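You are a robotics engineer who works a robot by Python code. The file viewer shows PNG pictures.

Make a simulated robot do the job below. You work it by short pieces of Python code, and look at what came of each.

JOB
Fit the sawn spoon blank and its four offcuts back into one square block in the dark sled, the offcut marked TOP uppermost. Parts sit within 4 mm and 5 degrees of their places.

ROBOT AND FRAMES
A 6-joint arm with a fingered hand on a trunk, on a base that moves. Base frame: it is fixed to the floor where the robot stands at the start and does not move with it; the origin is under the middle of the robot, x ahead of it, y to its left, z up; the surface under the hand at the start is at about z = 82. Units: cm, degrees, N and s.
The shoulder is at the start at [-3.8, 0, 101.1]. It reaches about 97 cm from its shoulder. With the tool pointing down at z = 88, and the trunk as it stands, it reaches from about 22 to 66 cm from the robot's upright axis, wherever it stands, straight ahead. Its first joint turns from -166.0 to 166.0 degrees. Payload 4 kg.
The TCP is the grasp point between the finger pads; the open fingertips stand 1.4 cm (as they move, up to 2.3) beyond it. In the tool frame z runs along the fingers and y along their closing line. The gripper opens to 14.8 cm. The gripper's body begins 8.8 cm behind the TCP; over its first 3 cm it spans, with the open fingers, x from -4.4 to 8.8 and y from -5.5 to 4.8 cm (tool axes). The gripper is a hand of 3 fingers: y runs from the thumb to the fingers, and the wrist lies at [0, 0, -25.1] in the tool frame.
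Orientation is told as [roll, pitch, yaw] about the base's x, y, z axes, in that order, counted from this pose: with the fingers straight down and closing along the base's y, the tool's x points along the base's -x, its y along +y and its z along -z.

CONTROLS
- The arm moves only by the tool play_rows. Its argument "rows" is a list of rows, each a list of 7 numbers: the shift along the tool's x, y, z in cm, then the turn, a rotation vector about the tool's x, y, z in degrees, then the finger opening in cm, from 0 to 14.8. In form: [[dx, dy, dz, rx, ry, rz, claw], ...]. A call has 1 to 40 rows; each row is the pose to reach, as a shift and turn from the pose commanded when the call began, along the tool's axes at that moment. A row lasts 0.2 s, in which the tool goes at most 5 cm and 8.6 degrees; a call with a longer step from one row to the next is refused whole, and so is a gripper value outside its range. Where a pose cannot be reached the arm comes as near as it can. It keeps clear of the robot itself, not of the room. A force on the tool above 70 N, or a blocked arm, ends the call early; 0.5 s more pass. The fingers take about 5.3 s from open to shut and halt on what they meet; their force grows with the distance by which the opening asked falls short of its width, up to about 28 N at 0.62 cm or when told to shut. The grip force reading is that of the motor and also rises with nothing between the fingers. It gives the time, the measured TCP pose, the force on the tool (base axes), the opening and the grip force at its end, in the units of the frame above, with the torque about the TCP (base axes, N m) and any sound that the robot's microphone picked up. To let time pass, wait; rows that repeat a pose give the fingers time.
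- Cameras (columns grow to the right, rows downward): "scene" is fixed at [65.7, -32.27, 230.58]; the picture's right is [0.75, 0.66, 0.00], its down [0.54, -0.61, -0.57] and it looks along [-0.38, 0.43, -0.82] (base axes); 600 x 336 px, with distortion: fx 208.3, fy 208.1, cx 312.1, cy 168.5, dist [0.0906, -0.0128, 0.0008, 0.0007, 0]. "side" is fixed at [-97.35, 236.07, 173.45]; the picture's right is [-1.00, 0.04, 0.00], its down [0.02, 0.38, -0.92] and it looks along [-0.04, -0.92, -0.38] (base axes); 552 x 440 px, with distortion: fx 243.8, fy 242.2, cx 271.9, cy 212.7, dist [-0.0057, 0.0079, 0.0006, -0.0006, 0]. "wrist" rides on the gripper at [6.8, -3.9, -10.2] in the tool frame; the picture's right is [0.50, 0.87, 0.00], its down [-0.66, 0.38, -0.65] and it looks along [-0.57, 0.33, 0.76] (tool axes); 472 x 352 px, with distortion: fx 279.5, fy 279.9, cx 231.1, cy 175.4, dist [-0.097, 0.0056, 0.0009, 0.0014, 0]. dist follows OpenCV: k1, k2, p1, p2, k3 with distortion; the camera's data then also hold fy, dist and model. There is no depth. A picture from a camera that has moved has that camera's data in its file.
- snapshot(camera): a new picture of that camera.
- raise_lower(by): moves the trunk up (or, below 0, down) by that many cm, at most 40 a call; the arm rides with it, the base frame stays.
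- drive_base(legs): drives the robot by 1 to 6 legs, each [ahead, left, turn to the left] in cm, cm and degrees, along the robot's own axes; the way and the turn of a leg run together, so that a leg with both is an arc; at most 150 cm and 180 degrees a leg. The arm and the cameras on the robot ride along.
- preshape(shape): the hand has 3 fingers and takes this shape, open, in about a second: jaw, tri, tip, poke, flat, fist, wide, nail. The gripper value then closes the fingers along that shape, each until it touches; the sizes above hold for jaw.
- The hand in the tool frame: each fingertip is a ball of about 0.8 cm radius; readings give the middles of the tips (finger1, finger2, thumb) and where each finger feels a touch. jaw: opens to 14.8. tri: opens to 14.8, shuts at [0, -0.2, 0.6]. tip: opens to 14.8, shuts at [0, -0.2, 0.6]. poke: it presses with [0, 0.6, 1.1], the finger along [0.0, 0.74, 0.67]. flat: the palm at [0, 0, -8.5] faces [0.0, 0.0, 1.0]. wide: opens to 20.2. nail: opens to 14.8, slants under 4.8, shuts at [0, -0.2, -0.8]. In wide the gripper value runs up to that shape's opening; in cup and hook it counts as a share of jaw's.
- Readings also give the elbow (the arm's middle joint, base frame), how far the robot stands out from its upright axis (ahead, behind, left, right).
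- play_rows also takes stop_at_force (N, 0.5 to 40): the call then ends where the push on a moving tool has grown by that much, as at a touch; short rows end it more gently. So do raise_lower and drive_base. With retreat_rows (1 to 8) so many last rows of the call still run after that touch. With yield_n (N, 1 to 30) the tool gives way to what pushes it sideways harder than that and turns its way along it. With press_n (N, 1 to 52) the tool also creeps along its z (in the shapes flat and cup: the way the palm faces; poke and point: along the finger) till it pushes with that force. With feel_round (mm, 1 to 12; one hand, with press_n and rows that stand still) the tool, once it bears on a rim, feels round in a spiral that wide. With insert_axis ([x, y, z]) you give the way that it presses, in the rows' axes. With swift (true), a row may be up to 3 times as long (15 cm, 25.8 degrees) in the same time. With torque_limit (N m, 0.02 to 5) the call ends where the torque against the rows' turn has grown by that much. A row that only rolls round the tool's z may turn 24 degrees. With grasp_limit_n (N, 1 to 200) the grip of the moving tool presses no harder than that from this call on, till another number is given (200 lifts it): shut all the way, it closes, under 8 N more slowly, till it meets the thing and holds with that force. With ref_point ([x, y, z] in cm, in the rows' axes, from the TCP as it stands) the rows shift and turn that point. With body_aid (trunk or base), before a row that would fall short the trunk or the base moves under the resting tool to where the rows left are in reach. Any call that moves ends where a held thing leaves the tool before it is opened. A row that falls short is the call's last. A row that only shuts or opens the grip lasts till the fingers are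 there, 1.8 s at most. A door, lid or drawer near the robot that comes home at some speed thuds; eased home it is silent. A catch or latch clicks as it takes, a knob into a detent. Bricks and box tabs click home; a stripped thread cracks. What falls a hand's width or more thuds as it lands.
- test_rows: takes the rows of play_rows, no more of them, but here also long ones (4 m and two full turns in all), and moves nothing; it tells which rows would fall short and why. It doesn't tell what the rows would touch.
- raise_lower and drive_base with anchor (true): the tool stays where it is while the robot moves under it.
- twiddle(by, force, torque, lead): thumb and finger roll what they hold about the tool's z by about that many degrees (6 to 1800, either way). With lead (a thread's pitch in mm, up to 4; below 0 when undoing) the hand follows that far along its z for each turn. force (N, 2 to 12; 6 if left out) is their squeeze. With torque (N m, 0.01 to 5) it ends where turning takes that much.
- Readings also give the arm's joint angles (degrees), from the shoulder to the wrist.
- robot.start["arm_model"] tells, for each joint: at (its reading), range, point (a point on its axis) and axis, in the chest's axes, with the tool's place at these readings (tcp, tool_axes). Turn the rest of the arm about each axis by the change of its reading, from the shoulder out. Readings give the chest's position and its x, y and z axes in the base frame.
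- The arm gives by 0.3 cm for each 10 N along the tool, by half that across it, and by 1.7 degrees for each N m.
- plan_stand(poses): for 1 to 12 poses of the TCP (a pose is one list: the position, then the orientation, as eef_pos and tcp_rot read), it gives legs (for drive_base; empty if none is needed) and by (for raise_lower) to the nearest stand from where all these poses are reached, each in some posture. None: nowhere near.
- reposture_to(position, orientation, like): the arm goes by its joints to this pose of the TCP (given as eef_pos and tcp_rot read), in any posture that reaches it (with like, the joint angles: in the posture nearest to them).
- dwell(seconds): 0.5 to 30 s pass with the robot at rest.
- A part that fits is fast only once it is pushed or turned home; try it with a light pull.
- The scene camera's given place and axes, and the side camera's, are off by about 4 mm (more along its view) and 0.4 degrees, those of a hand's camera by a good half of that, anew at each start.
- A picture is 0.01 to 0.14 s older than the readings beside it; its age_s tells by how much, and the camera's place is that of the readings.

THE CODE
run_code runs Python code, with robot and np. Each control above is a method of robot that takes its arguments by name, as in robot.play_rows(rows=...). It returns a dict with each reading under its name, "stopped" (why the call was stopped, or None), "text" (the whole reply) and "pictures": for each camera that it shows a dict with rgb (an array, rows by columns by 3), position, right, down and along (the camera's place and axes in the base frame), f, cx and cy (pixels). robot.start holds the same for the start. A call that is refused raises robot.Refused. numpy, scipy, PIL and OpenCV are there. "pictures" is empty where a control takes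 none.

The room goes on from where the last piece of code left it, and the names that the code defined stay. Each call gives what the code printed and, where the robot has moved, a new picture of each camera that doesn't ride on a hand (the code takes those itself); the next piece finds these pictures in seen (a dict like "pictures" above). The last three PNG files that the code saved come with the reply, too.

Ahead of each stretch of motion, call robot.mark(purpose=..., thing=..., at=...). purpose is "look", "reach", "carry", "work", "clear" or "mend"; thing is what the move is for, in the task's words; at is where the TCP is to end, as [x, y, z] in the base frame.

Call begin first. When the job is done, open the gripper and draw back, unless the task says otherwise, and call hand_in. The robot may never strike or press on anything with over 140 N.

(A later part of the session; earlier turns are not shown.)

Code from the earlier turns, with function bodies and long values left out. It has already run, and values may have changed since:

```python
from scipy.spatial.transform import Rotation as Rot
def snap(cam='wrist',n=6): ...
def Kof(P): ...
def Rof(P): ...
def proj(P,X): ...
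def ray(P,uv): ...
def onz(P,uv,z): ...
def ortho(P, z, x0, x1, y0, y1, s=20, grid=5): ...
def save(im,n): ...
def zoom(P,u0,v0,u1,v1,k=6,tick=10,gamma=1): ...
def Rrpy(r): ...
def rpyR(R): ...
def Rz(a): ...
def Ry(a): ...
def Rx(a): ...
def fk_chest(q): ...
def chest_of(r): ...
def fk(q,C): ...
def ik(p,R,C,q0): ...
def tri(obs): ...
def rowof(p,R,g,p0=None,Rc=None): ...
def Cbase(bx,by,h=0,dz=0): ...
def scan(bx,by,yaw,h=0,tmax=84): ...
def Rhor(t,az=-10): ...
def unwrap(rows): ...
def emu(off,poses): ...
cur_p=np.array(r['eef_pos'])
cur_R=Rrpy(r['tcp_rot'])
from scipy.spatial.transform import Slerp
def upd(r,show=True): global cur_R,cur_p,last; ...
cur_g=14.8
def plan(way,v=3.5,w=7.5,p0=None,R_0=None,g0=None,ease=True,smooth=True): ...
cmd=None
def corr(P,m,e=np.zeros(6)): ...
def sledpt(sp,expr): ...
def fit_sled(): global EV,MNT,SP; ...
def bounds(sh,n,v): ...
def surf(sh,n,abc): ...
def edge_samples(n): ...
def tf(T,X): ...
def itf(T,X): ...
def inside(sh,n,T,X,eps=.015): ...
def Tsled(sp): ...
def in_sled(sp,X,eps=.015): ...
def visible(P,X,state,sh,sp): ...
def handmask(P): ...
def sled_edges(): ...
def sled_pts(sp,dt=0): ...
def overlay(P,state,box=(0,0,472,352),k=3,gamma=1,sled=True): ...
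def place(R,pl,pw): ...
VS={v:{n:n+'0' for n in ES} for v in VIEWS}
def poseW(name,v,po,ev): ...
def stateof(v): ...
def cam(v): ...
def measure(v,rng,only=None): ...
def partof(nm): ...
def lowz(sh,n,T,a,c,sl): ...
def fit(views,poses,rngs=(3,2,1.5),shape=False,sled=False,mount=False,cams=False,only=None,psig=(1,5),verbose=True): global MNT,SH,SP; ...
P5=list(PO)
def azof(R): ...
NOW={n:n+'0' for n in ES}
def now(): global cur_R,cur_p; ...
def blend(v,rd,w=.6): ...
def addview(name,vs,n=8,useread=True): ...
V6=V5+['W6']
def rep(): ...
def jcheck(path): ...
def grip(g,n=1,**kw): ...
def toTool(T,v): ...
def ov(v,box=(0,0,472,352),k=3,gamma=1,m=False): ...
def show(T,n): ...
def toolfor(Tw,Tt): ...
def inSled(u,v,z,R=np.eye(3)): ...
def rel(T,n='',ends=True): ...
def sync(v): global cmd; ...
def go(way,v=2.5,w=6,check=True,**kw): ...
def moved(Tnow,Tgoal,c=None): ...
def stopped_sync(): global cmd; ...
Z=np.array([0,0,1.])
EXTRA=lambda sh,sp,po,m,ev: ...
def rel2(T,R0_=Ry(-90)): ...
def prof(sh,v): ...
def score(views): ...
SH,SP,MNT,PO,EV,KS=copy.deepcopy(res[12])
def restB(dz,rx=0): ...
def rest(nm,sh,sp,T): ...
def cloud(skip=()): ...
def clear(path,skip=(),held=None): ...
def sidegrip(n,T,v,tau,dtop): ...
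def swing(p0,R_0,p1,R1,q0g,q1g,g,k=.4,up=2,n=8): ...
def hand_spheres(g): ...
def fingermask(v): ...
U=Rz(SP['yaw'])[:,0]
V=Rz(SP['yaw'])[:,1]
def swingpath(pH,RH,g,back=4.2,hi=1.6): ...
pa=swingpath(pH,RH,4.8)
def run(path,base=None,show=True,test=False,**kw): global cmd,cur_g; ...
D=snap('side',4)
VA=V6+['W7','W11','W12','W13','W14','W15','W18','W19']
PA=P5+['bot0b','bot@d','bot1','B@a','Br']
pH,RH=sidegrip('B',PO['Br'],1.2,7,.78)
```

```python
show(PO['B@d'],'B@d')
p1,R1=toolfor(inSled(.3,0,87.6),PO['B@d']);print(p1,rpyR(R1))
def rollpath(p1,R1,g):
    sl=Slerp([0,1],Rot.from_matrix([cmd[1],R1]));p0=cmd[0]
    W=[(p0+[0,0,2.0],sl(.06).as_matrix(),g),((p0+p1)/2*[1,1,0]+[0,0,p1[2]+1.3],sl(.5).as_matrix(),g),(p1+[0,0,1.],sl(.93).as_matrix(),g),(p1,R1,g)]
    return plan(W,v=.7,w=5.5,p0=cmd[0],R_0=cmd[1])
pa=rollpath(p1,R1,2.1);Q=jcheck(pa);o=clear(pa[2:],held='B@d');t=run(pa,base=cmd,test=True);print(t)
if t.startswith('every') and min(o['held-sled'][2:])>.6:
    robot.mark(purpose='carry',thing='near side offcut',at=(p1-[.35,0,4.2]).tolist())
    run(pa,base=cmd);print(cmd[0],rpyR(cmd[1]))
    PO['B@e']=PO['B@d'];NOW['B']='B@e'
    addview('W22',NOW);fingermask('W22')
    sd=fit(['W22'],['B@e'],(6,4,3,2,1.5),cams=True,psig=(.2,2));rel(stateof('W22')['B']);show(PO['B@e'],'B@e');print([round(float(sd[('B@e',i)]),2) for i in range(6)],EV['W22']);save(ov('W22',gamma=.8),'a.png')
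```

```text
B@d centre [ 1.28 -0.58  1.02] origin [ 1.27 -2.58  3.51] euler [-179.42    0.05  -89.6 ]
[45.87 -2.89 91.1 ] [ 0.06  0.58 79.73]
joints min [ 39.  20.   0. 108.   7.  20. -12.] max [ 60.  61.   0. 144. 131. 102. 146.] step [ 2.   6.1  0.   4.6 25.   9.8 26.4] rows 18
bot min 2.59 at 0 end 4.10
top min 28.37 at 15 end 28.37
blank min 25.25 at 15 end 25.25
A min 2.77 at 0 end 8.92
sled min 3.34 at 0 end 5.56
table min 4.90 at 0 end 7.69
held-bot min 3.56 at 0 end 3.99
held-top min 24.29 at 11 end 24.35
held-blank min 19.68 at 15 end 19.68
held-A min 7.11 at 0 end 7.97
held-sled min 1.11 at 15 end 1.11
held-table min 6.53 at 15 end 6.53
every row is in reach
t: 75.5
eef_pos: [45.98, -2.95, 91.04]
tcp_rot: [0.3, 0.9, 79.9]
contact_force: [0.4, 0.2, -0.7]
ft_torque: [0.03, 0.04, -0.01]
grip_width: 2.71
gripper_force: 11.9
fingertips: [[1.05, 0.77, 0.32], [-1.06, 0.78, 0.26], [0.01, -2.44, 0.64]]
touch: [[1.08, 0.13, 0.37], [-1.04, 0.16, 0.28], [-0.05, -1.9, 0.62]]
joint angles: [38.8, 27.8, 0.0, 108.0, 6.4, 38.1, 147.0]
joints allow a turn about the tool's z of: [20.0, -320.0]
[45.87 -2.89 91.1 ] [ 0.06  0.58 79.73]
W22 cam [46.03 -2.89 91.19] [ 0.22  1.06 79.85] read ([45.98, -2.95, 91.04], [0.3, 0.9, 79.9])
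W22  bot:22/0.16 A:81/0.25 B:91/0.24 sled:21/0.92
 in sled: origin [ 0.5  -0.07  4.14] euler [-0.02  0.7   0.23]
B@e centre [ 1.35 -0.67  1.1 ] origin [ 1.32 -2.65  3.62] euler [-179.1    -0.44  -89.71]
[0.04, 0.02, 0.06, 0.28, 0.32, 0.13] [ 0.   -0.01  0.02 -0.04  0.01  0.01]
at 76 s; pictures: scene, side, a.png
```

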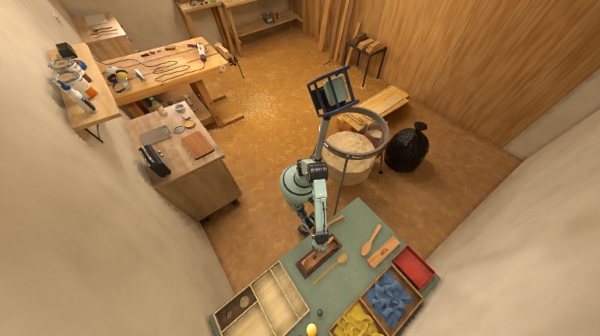

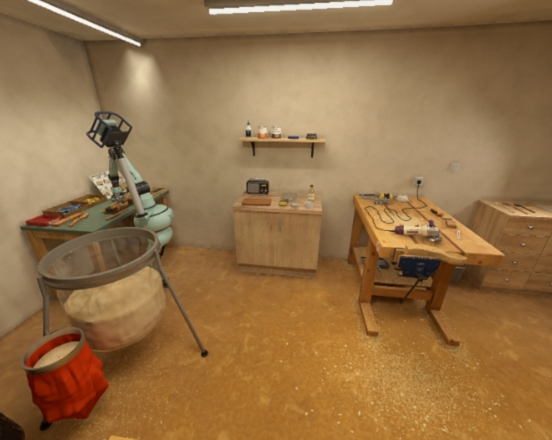

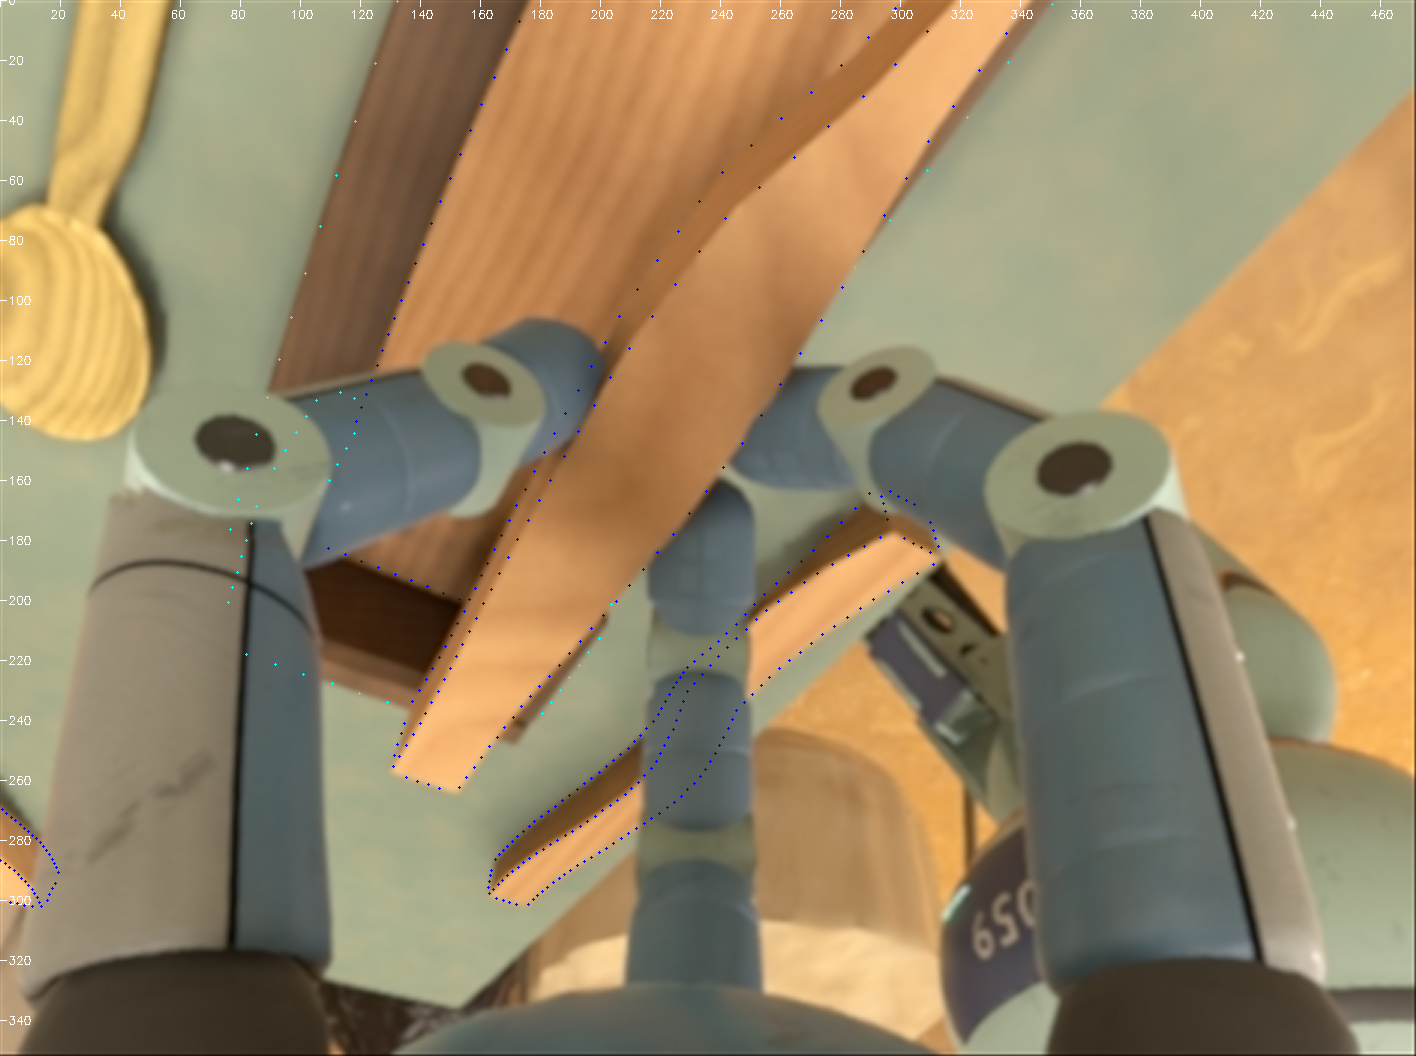

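```python
Tn=stateof('W22')['B'];zb=SP['zb']
a=moved(Tn,inSled(.3,-.02,zb+3.5));b=moved(Tn,inSled(.25,-.02,zb+1.3));c=moved(Tn,inSled(.03,-.03,zb+.55))
pa=plan([(*a,2.1),(*b,2.1),(*c,2.1)],v=.3,p0=cmd[0],R_0=cmd[1],ease=False,smooth=False)
run(pa,base=cmd,stop_at_force=3);stopped_sync()
PO['B@f']=PO['B@e'];NOW['B']='B@f'
addview('W23',NOW);fingermask('W23')
sd=fit(['W23'],['B@f'],(6,4,3,2,1.5),cams=True,psig=(.2,2));rel(stateof('W23')['B']);show(PO['B@f'],'B@f');save(ov('W23',gamma=.8),'a.png')
```

```text
STOPPED stopped in row 11: the force on the tool changed by as much as was asked; the commanded pose now lies on the row's line, as far along as the tool got
t: 78.2
eef_pos: [45.69, -2.7, 88.46]
tcp_rot: [-0.3, 0.9, 79.8]
contact_force: [-0.8, -1.7, -0.7]
ft_torque: [-0.03, 0.04, -0.02]
grip_width: 2.69
gripper_force: 11.9
fingertips: [[1.07, 0.78, 0.3], [-1.06, 0.78, 0.26], [0.01, -2.44, 0.64]]
touch: [[1.16, 0.16, 0.3], [-0.99, 0.19, 0.32], [0.04, -1.93, 0.56]]
joint angles: [38.8, 30.1, 0.0, 109.6, 7.8, 33.5, 145.6]
joints allow a turn about the tool's z of: [20.0, -310.0]
stopped in row 11: the force on the tool changed by as much as was asked; the commanded pose now lies on the row's line, as far along as the tool got
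W23 cam [45.5  -2.91 88.42] [-0.54  0.96 79.77] read ([45.69, -2.7, 88.46], [-0.3, 0.9, 79.8])
W23  bot:19/0.36 A:98/0.23 B:95/0.22 sled:29/0.87
 in sled: origin [0.2  0.02 1.56] euler [0.91 0.04 0.62]
B@f centre [ 1.39 -0.7   1.09] origin [ 1.31 -2.68  3.61] euler [-178.22   -0.45  -90.2 ]
at 78 s; pictures: scene, side, a.png
```

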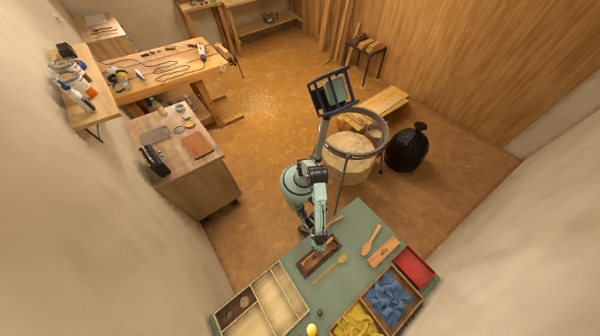

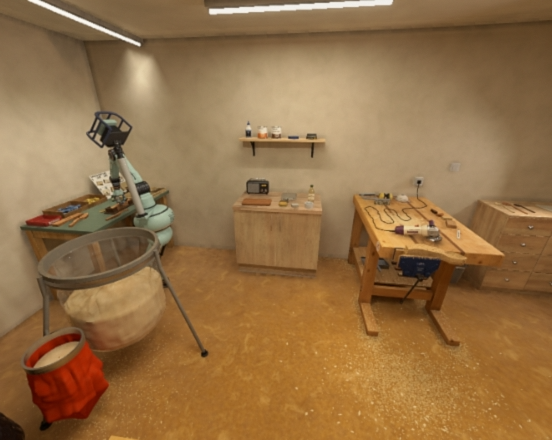

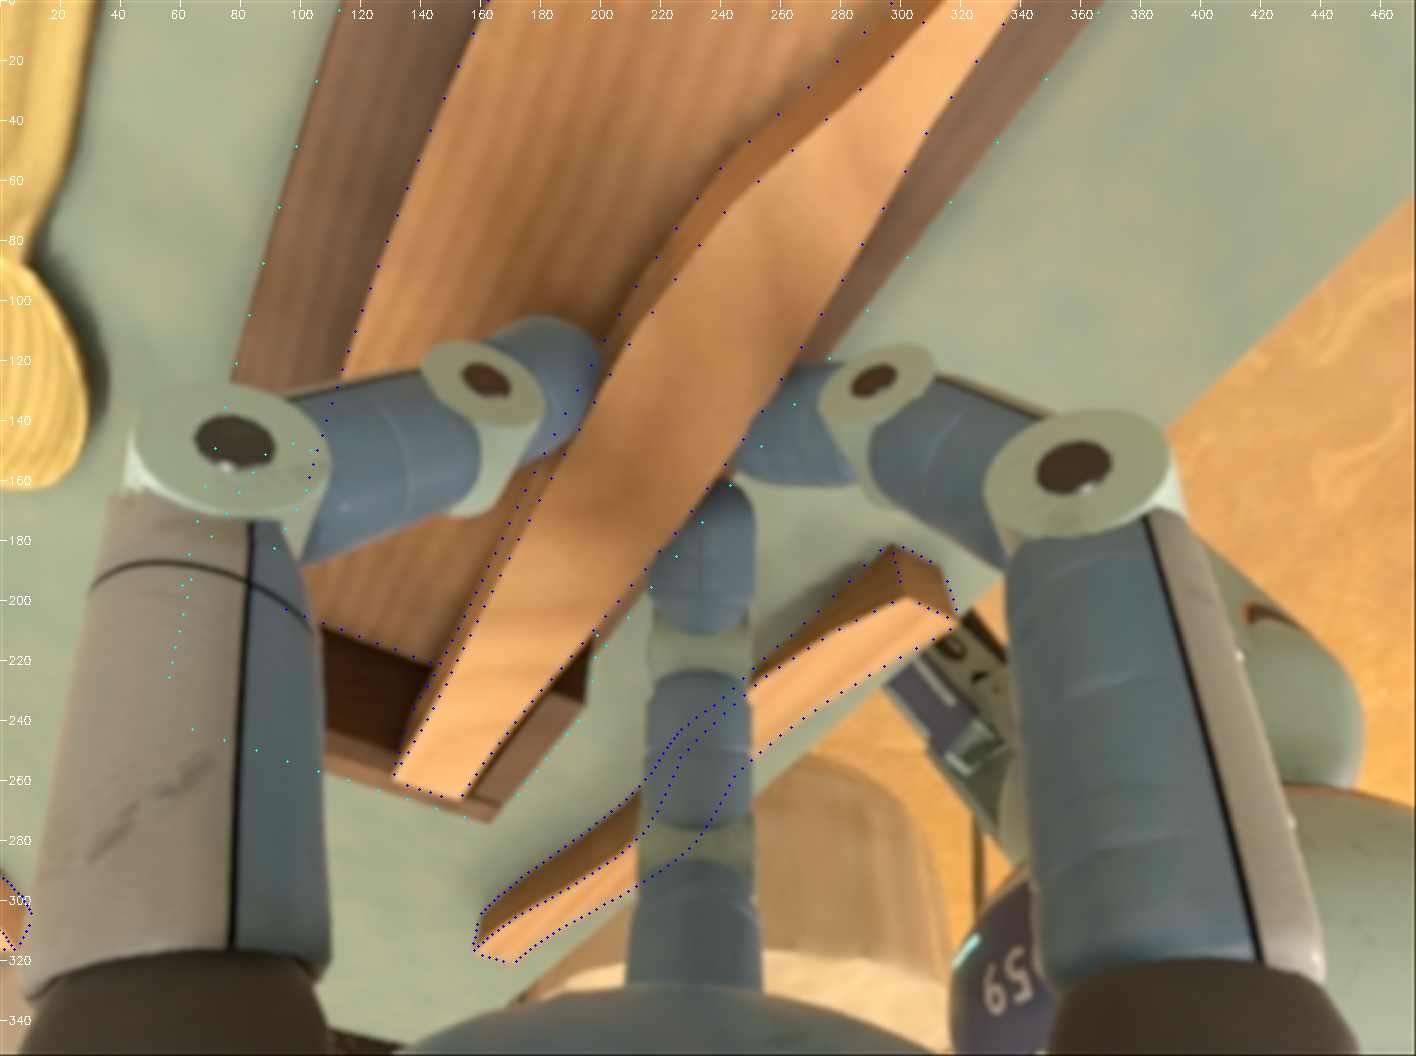

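```python
sync('W23');c0=cmd
Rn=Rz(-.3)@c0[1]
pa=[(c0[0]-V*.14,Rn,2.1)]+plan([(c0[0]-V*.14-U*.15-Z*1.1,Rn,2.1)],v=.25,p0=c0[0]-V*.14,R_0=Rn,ease=False)
run(pa,base=cmd,stop_at_force=4);stopped_sync()
PO['B@g']=PO['B@f'];NOW['B']='B@g'
addview('W24',NOW);fingermask('W24')
sd=fit(['W24'],['B@g'],(6,4,3,2,1.5),cams=True,psig=(.2,2));rel(stateof('W24')['B']);show(PO['B@g'],'B@g');save(ov('W24',gamma=.8),'a.png')
```

```text
t: 79.9
eef_pos: [45.56, -2.8, 87.46]
tcp_rot: [-0.8, 0.5, 79.3]
contact_force: [-0.9, -0.2, -0.5]
ft_torque: [0.02, 0.04, 0.01]
grip_width: 2.65
gripper_force: 12.3
fingertips: [[1.07, 0.78, 0.3], [-1.06, 0.78, 0.26], [0.01, -2.44, 0.64]]
touch: [[1.1, 0.22, 0.31], [-1.0, 0.16, 0.33], [-0.01, -1.84, 0.58]]
joint angles: [39.1, 31.3, 0.0, 109.8, 9.1, 32.2, 144.7]
joints allow a turn about the tool's z of: [20.0, -310.0]
W24 cam [45.49 -2.89 87.42] [-0.88  0.66 79.24] read ([45.56, -2.8, 87.46], [-0.8, 0.5, 79.3])
W24  bot:19/0.42 A:103/0.26 B:84/0.17 sled:30/0.78
 in sled: origin [ 0.09 -0.1   0.57] euler [0.85 0.03 0.11]
B@g centre [ 1.38 -0.69  1.08] origin [ 1.31 -2.65  3.61] euler [-178.62   -0.85  -90.16]
at 80 s; pictures: scene, side, a.png
```

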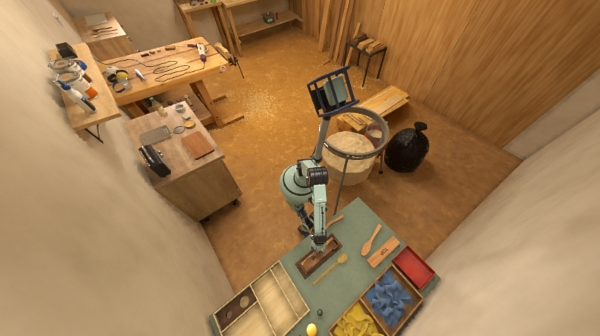

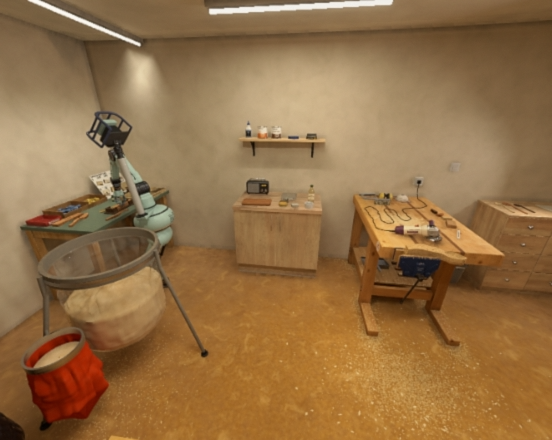

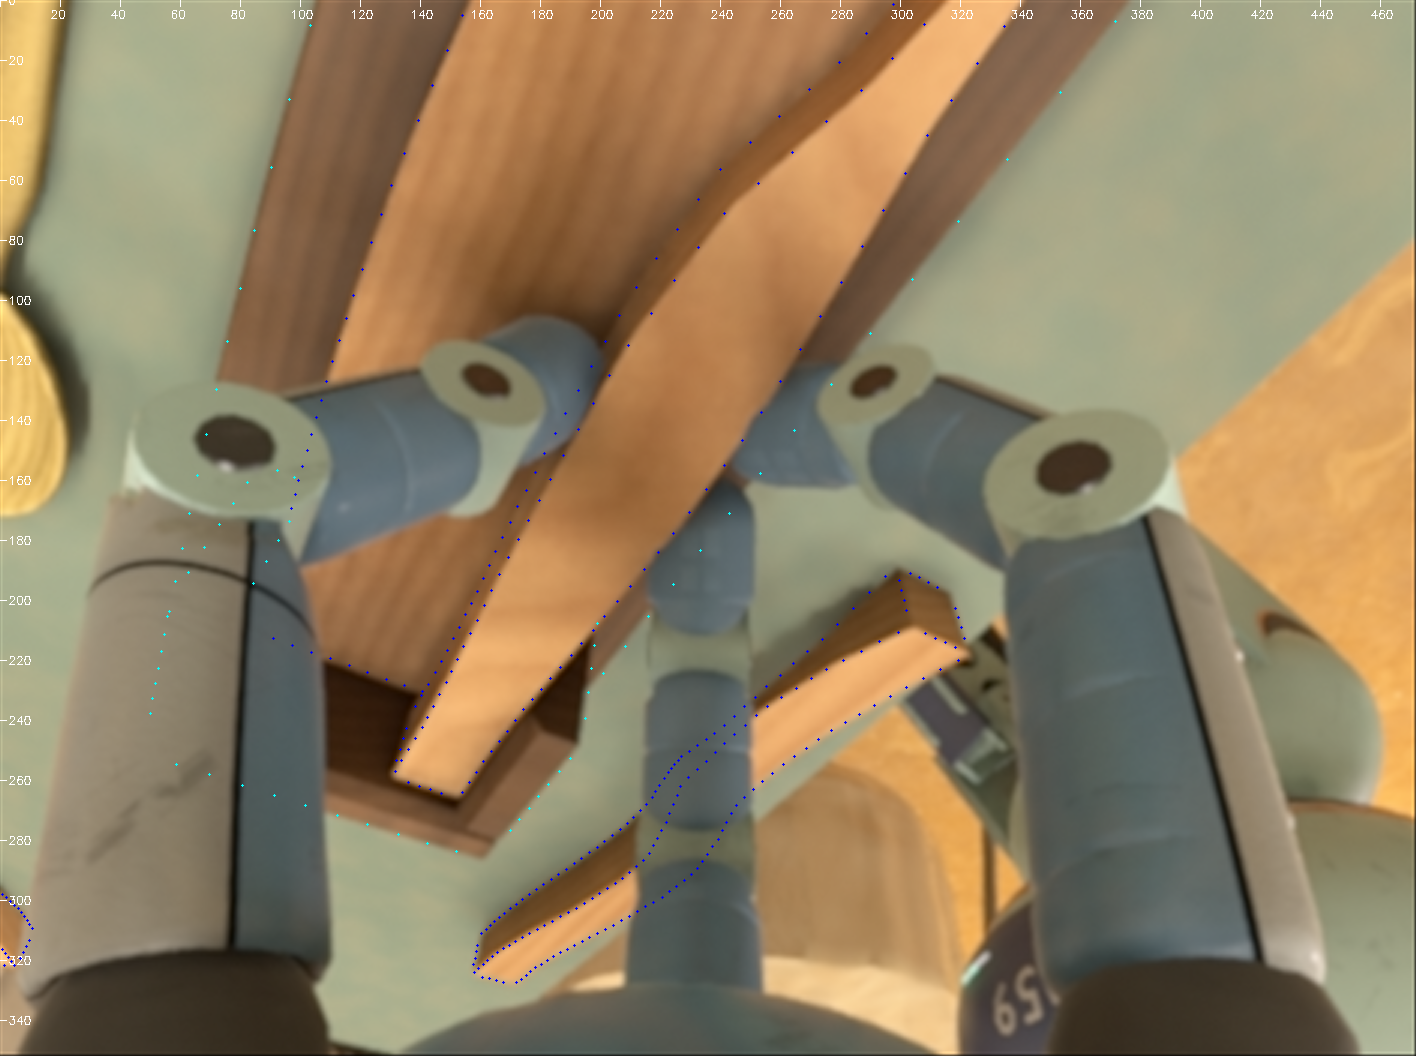

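```python
Tn=stateof('W24')['B']
a=moved(Tn,inSled(-.08,-.1,zb+.3,Rx(.2)));b=moved(Tn,inSled(-.1,-.1,zb-.3,Rx(.2)))
pa=plan([(*a,2.1),(*b,2.1)],v=.13,p0=cmd[0],R_0=cmd[1],ease=False,smooth=False)
run(pa,base=cmd,stop_at_force=3.5);stopped_sync()
PO['B@h']=PO['B@g'];NOW['B']='B@h'
addview('W25',NOW);fingermask('W25')
sd=fit(['W25'],['B@h'],(6,4,3,2,1.5),cams=True,psig=(.2,2));rel(stateof('W25')['B']);save(ov('W25',gamma=.8),'a.png')
```

```text
STOPPED stopped in row 6: the force on the tool changed by as much as was asked; the commanded pose now lies on the row's line, as far along as the tool got
t: 81.5
eef_pos: [45.57, -2.7, 87.18]
tcp_rot: [-0.9, 1.2, 79.1]
contact_force: [0.9, -0.2, 0.6]
ft_torque: [-0.01, -0.04, 0.02]
grip_width: 2.67
gripper_force: 11.8
fingertips: [[1.15, 0.75, 0.25], [-1.06, 0.78, 0.26], [0.01, -2.44, 0.64]]
touch: [[1.09, 0.18, 0.23], [-0.99, 0.26, 0.31], [-0.02, -1.93, 0.73]]
joint angles: [38.8, 31.3, 0.0, 110.5, 8.3, 30.9, 145.6]
joints allow a turn about the tool's z of: [20.0, -320.0]
stopped in row 6: the force on the tool changed by as much as was asked; the commanded pose now lies on the row's line, as far along as the tool got
W25 cam [45.47 -2.87 87.21] [-0.94  1.24 79.15] read ([45.57, -2.7, 87.18], [-0.9, 1.2, 79.1])
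W25  bot:17/0.19 A:107/0.25 B:85/0.17 sled:29/0.98
 in sled: origin [-0.02 -0.09  0.25] euler [ 0.33  0.29 -0.14]
at 82 s; pictures: scene, side, a.png
```

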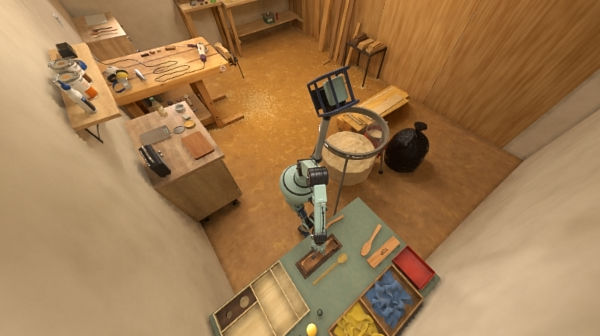

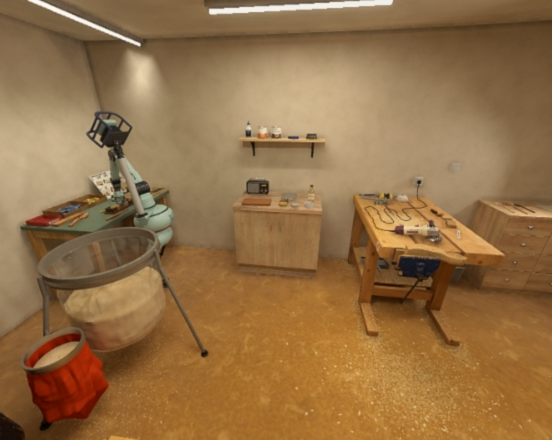

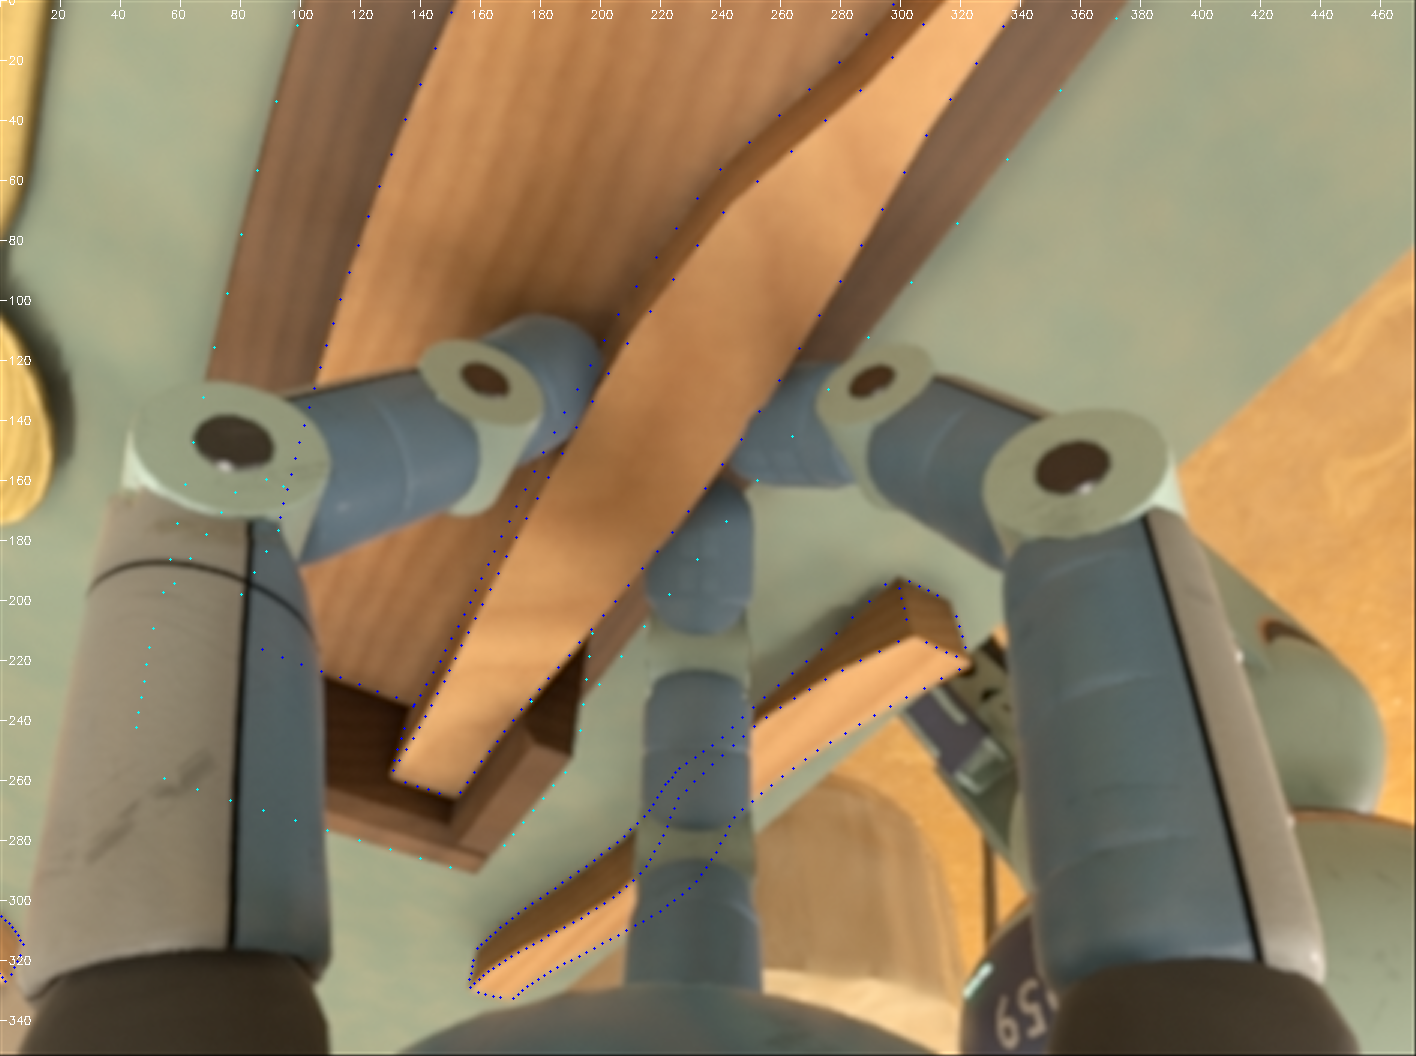

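```python
robot.mark(purpose='clear',thing='near side offcut',at=(cur_p+[0,0,5]).tolist())
sync('W25');grip(4.5,1)
PO['B1']=stateof('W25')['B'];NOW['B']='B1'
addview('W26',NOW);fingermask('W26')
sd=fit(['W26'],['B1'],(6,4,3,2,1.5),cams=True,psig=(.2,2));rel(PO['B1']);save(ov('W26',gamma=.8),'a.png')
```

```text
t: 82.8
eef_pos: [45.32, -2.85, 87.17]
tcp_rot: [-0.8, 1.2, 79.2]
contact_force: [-0.4, 0.5, -0.2]
mean force: [-0.07, -0.28, 0.49]
ft_torque: [-0.02, 0.01, 0.01]
grip_width: 4.61
gripper_force: 0.0
fingertips: [[2.62, 1.52, 0.65], [-2.58, 1.54, 0.7], [-0.02, -3.18, 0.61]]
joint angles: [38.8, 31.3, 0.0, 110.7, 8.2, 30.9, 145.6]
joints allow a turn about the tool's z of: [20.0, -320.0]
W26 cam [45.28 -2.85 87.14] [-0.93  1.22 79.25] read ([45.32, -2.85, 87.17], [-0.8, 1.2, 79.2])
W26  bot:17/0.37 A:116/0.26 B:97/0.17 sled:32/0.89
 in sled: origin [-0.04 -0.13  0.2 ] euler [-0.02  0.61 -0.13]
at 83 s; pictures: scene, side, a.png
```

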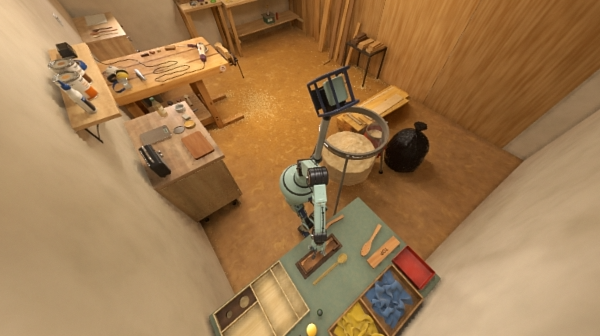

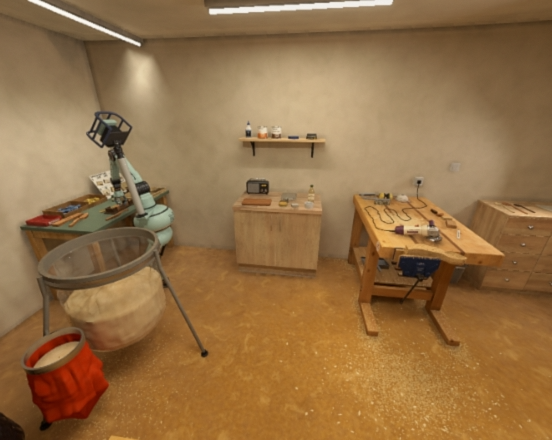

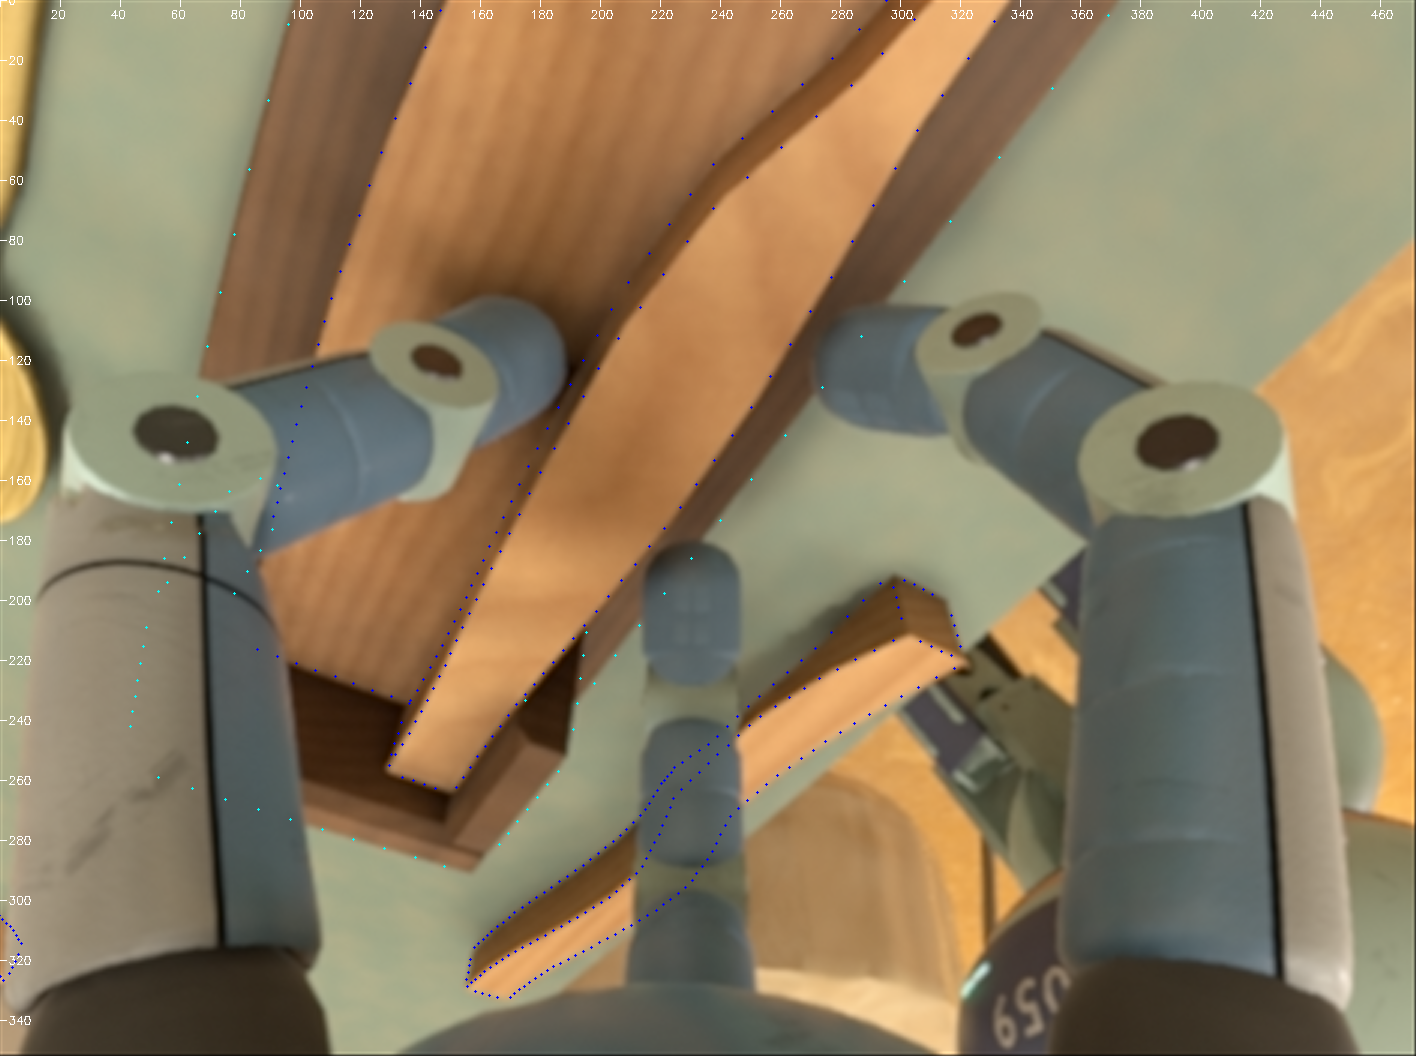

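```python
T=PO['A0'];RA=Rrpy([0,0,azof(T[1])-90]);lo1,hi1,_=prof(SH,np.array([1.4,-.3,3.1]))
pA=tf(T,np.array([1.9,1.4,(hi1[0]+lo1[1:].mean())/2-.55]));pA[2]=SP['z0']+1.8;print(pA,rpyR(RA))
up=[(cmd[0]+Z*d,cmd[1],4.5) for d in (.4,1.1,2.1,3.3,4.5)]
pu=up[-1][0];ph=pA+Z*5.5
W=[(pu+(ph-pu)*.25+Z*2.6,Rrpy([0,0,140]),4.5),(pu+(ph-pu)*.65+Z*3.8,Rrpy([0,0,205]),4.5),(ph+Z*1.5,Rrpy([0,0,250]),4.5),(ph,RA,4.5)]
pa=up+plan(W,v=2.5,w=7.4,p0=pu,R_0=cmd[1]);Q=jcheck(pa);o=clear(pa[4:]);t=run(pa+[(pA,RA,4.5)],base=cmd,test=True);print(t)
if t.startswith('every') and min(min(v) for v in o.values())>1.5:
    robot.mark(purpose='reach',thing='far side offcut',at=pA.tolist())
    run(pa,base=cmd);print(cmd[0])
    addview('W27',NOW);fingermask('W27');fit(['W27'],[],(4,2.5),cams=True);save(ov('W27',gamma=.8),'a.png')
    S27=snap('scene',8);save(ortho(S27,86,30,62,-25,32,22),'b.png')
```

```text
[40.88 16.2  83.81] [   0.      0.   -101.52]
joints min [ 19.  12.   0. 110.   6.  22. -13.] max [ 39.  31.   0. 135.   8.  38. 147.] step [2.  1.5 0.  1.8 0.4 1.8 7.4] rows 30
bot min 4.75 at 0 end 7.59
top min 27.16 at 5 end 29.35
blank min 22.62 at 20 end 22.68
A min 3.89 at 25 end 3.89
B min 2.99 at 0 end 6.59
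sled min 4.77 at 25 end 4.77
table min 5.91 at 25 end 5.91
every row is in reach
t: 89.2
eef_pos: [40.8, 16.11, 89.22]
tcp_rot: [-0.2, -0.2, -101.5]
contact_force: [0.6, 0.2, -0.1]
ft_torque: [-0.02, -0.03, 0.03]
grip_width: 4.61
gripper_force: 0.1
fingertips: [[2.62, 1.52, 0.65], [-2.58, 1.54, 0.7], [-0.02, -3.18, 0.61]]
joint angles: [18.9, 15.9, 0.0, 134.8, 6.2, 22.2, -12.5]
joints allow a turn about the tool's z of: [180.0, -160.0]
[40.88 16.2  89.31]
W27 cam [40.67 16.03 89.19] [  -0.25   -0.1  -101.53] read ([40.8, 16.11, 89.22], [-0.2, -0.2, -101.5])
W27  bot:27/0.25 A:99/0.24 B:37/1.43 sled:126/0.49
at 89 s; pictures: scene, side, a.png, b.png
```

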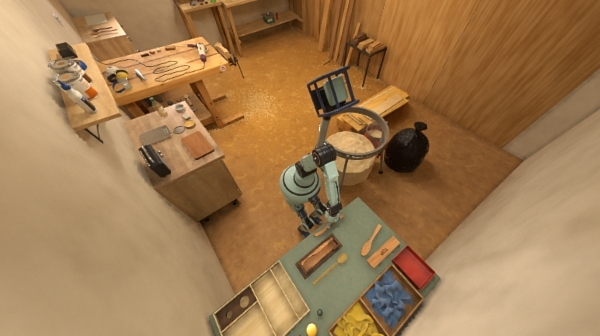

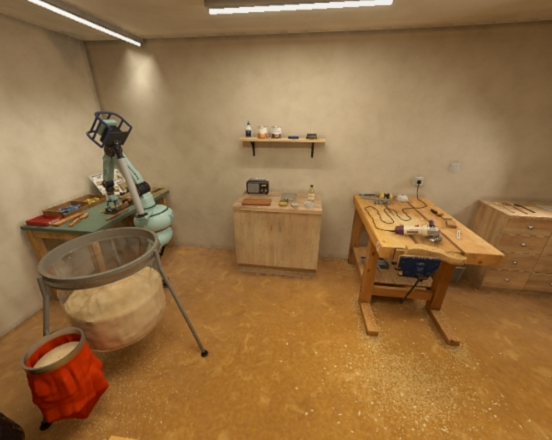

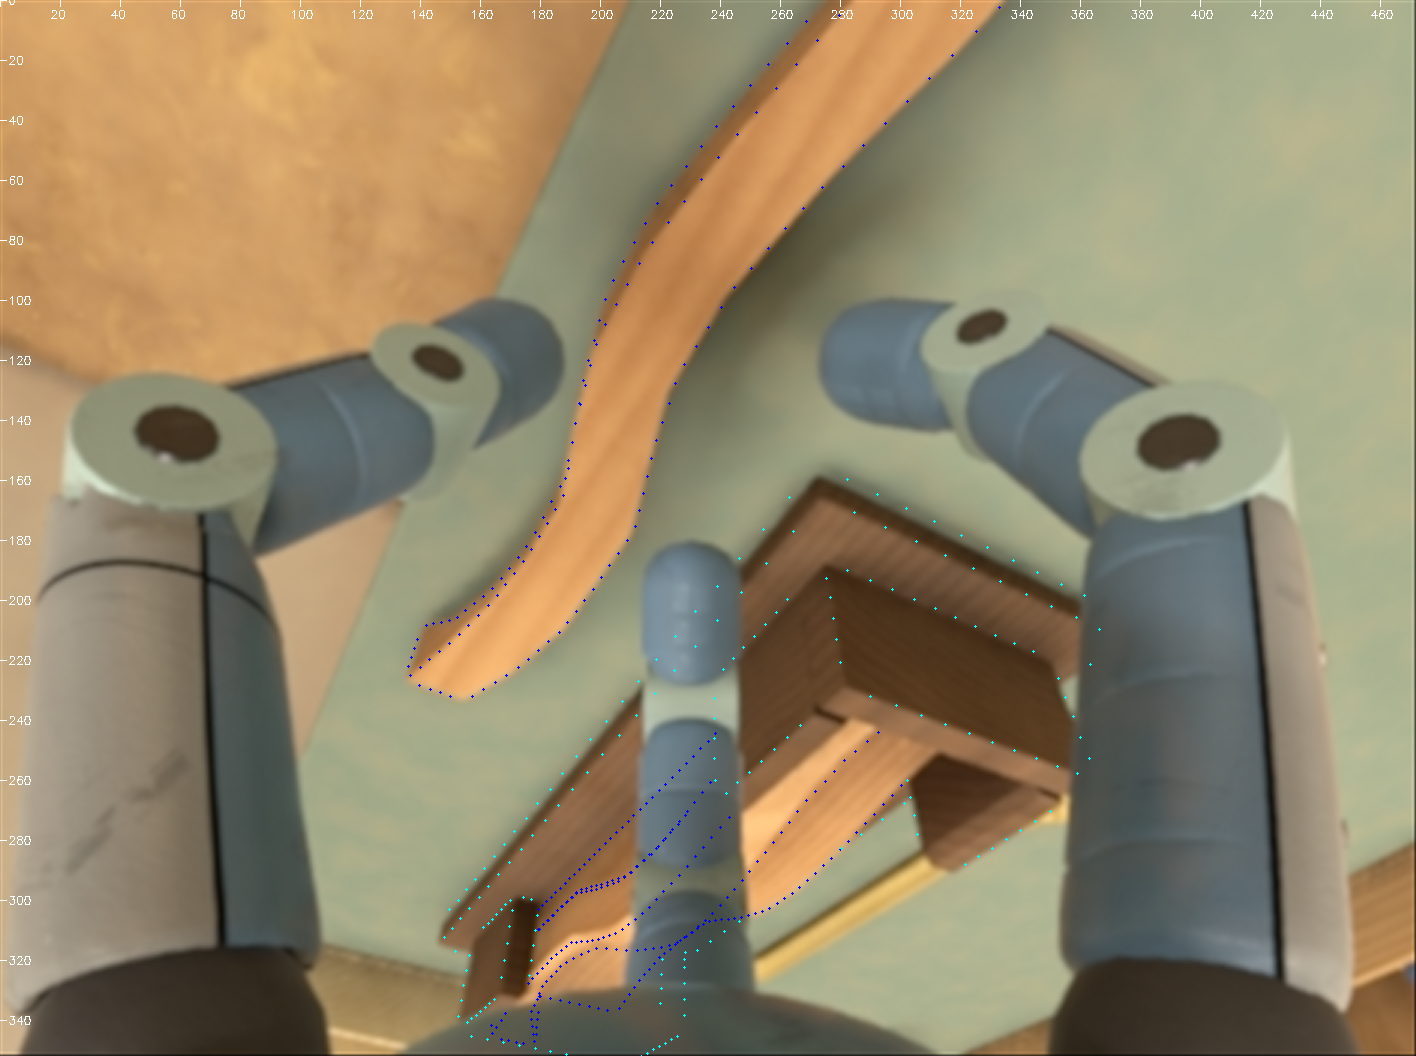

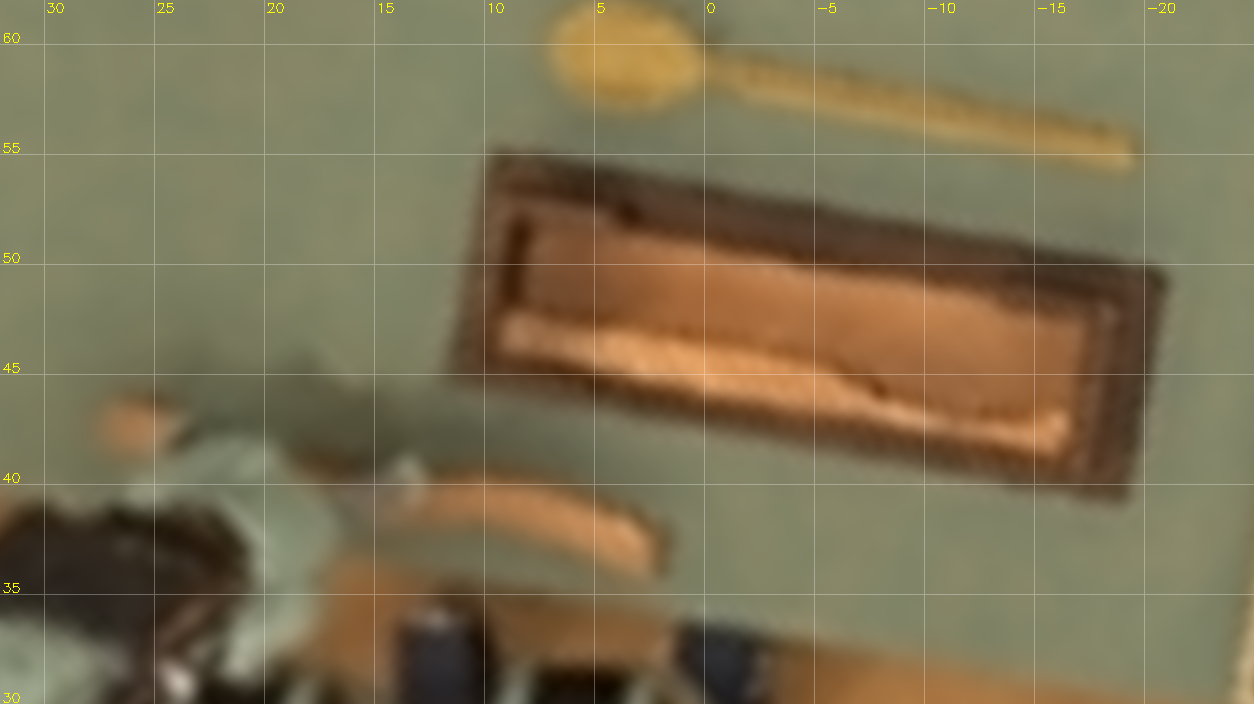

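```python
VA=['W0','W2','W3','W4','W7','W12','W13','W14','W15','W18','W19','W20','W26','W27'];PA=P5+['bot0b','bot1','B@a','Br','B1']
sd=fit(VA,PA,(3,2,1.6),True,True,True,True);rep();rel(PO['bot1']);rel(PO['B1']);print([round(float(sd[('B1',i)]),2) for i in range(6)]);print({v:EV[v] for v in VA[-5:]})
T=PO['A0'];RA=Rrpy([0,0,azof(T[1])-90]);lo1,hi1,_=prof(SH,np.array([1.4,-.3,3.1]))
pA=tf(T,np.array([1.9,1.4,(hi1[0]+lo1[1:].mean())/2-.55]));pA[2]=83.8;print(pA)
go([(pA+[.08,.08,0],RA,4.5)],v=.5,stop_at_force=4,check=False,show=False);stopped_sync()
grip(2.0,1)
addview('W28',NOW);fingermask('W28')
PO['A@a']=toTool(PO['A0'],'W28');NOW['A']='A@a';VS['W28']=dict(NOW)
fit(['W28'],['A@a'],(8,4,2,1.5),only=['A'],psig=(.3,2));show(stateof('W28')['A'],'A');show(PO['A0'],'A0');save(ov('W28'),'b.png')
```

```text
W0  bot:83/0.13 top:82/0.13 blank:111/0.16 A:95/0.15 B:128/0.13 sled:119/0.31
W2  bot:11/0.15 top:145/0.11 blank:145/0.16 B:118/0.15
W3  bot:134/0.16 top:68/0.06 blank:77/0.14 A:31/0.24 B:10/0.13 sled:156/0.18
W4  bot:117/0.15 top:14/0.06 sled:10/0.33
W7  bot:92/0.08
W12  bot:76/0.08 sled:44/0.17
W13  bot:59/0.12 top:18/0.16 blank:46/0.20 A:48/0.20 B:10/0.14 sled:87/0.13
W14  bot:17/0.17 top:25/0.13 blank:82/0.13 A:22/0.22 B:94/0.22 sled:52/0.26
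W15  top:8/0.35 blank:63/0.16 A:9/0.49 B:103/0.16 sled:24/0.46
W18  bot:40/0.10 A:3/0.38 B:105/0.20 sled:49/0.28
W19  bot:42/0.18 top:81/0.10 blank:51/0.14 A:75/0.17 B:84/0.18 sled:41/0.59
W20  bot:33/0.12 top:62/0.08 blank:32/0.15 A:14/0.20 B:71/0.22 sled:24/0.91
W26  bot:17/0.48 A:116/0.25 B:98/0.15 sled:31/0.18
W27  bot:23/0.18 A:98/0.20 B:53/0.29 sled:117/0.33
{'L': array([26.02]), 'W': array([5.82]), 'H': array([5.4]), 'k': array([0.07]), 'lo': array([2.27, 1.51, 1.06, 0.99, 1.03, 1.71, 2.24, 2.25, 1.97, 1.57, 1.17, 0.95, 0.97]), 'T': array([1.9 , 2.08, 2.09, 1.95, 1.91, 1.9 , 1.84, 1.83, 1.83, 1.88, 1.92, 1.92, 1.9 ]), 'p': array([0.71, 1.81, 2.19, 2.24, 1.84, 1.  , 0.71, 0.73, 0.84, 0.97, 1.11, 1.19, 1.16])}
{'cx': 47.91, 'cy': -4.61, 'yaw': -10.67, 'z0': 81.99, 'zb': 83.37, 'zt': 87.54, 'bw': 5.44, 'bl': 15.99, 'iw': 3.03, 'il': 13.14, 't': 1.13, 'vc': 8.51, 'c': 0.18, 'ch': 0.36}
[0.07 0.1  0.02 0.11 0.01 0.22]
 in sled: origin [ 0.13 -0.05  0.03] euler [-0.01 -0.09 -0.1 ]
 in sled: origin [-0.11 -0.03  0.03] euler [ 0.35  0.44 -0.14]
[0.02, 0.04, 0.03, 0.15, 0.27, 0.07]
{'W18': array([-0.01,  0.  , -0.03,  0.  , -0.02, -0.02]), 'W19': array([ 0.  , -0.06,  0.  ,  0.04,  0.  , -0.03]), 'W20': array([-0.03,  0.05,  0.03,  0.  , -0.02, -0.07]), 'W26': array([ 0.01,  0.03, -0.  , -0.  ,  0.01,  0.01]), 'W27': array([ 0.04,  0.04,  0.03,  0.03, -0.02,  0.02])}
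[40.88 16.16 83.8 ]
t: 93.0
eef_pos: [40.84, 16.04, 83.82]
tcp_rot: [-0.2, -0.2, -101.6]
contact_force: [0.0, 0.6, -0.1]
mean force: [-0.06, -0.04, 0.02]
ft_torque: [0.03, -0.02, 0.0]
grip_width: 2.61
gripper_force: 12.2
fingertips: [[0.73, 0.81, 0.09], [-0.74, 0.78, 0.22], [0.03, -2.14, 0.44]]
touch: [[0.59, 0.36, 0.37], [-0.72, 0.32, 0.32], [0.01, -1.56, 0.51]]
joint angles: [18.4, 24.8, 0.0, 134.8, 9.9, 13.3, -15.9]
joints allow a turn about the tool's z of: [190.0, -160.0]
W28 cam [40.76 16.15 83.86] [  -0.06   -0.08 -101.64] read ([40.84, 16.04, 83.82], [-0.2, -0.2, -101.6])
W28  A:106/0.17
A centre [40.6  14.7  83.34] origin [43.21 14.19 81.56] euler [-176.2   -85.26  165.46]
A0 centre [40.66 14.77 83.21] origin [43.1  14.27 81.19] euler [-25.92 -89.62  14.4 ]
at 93 s; pictures: scene, side, b.png
```

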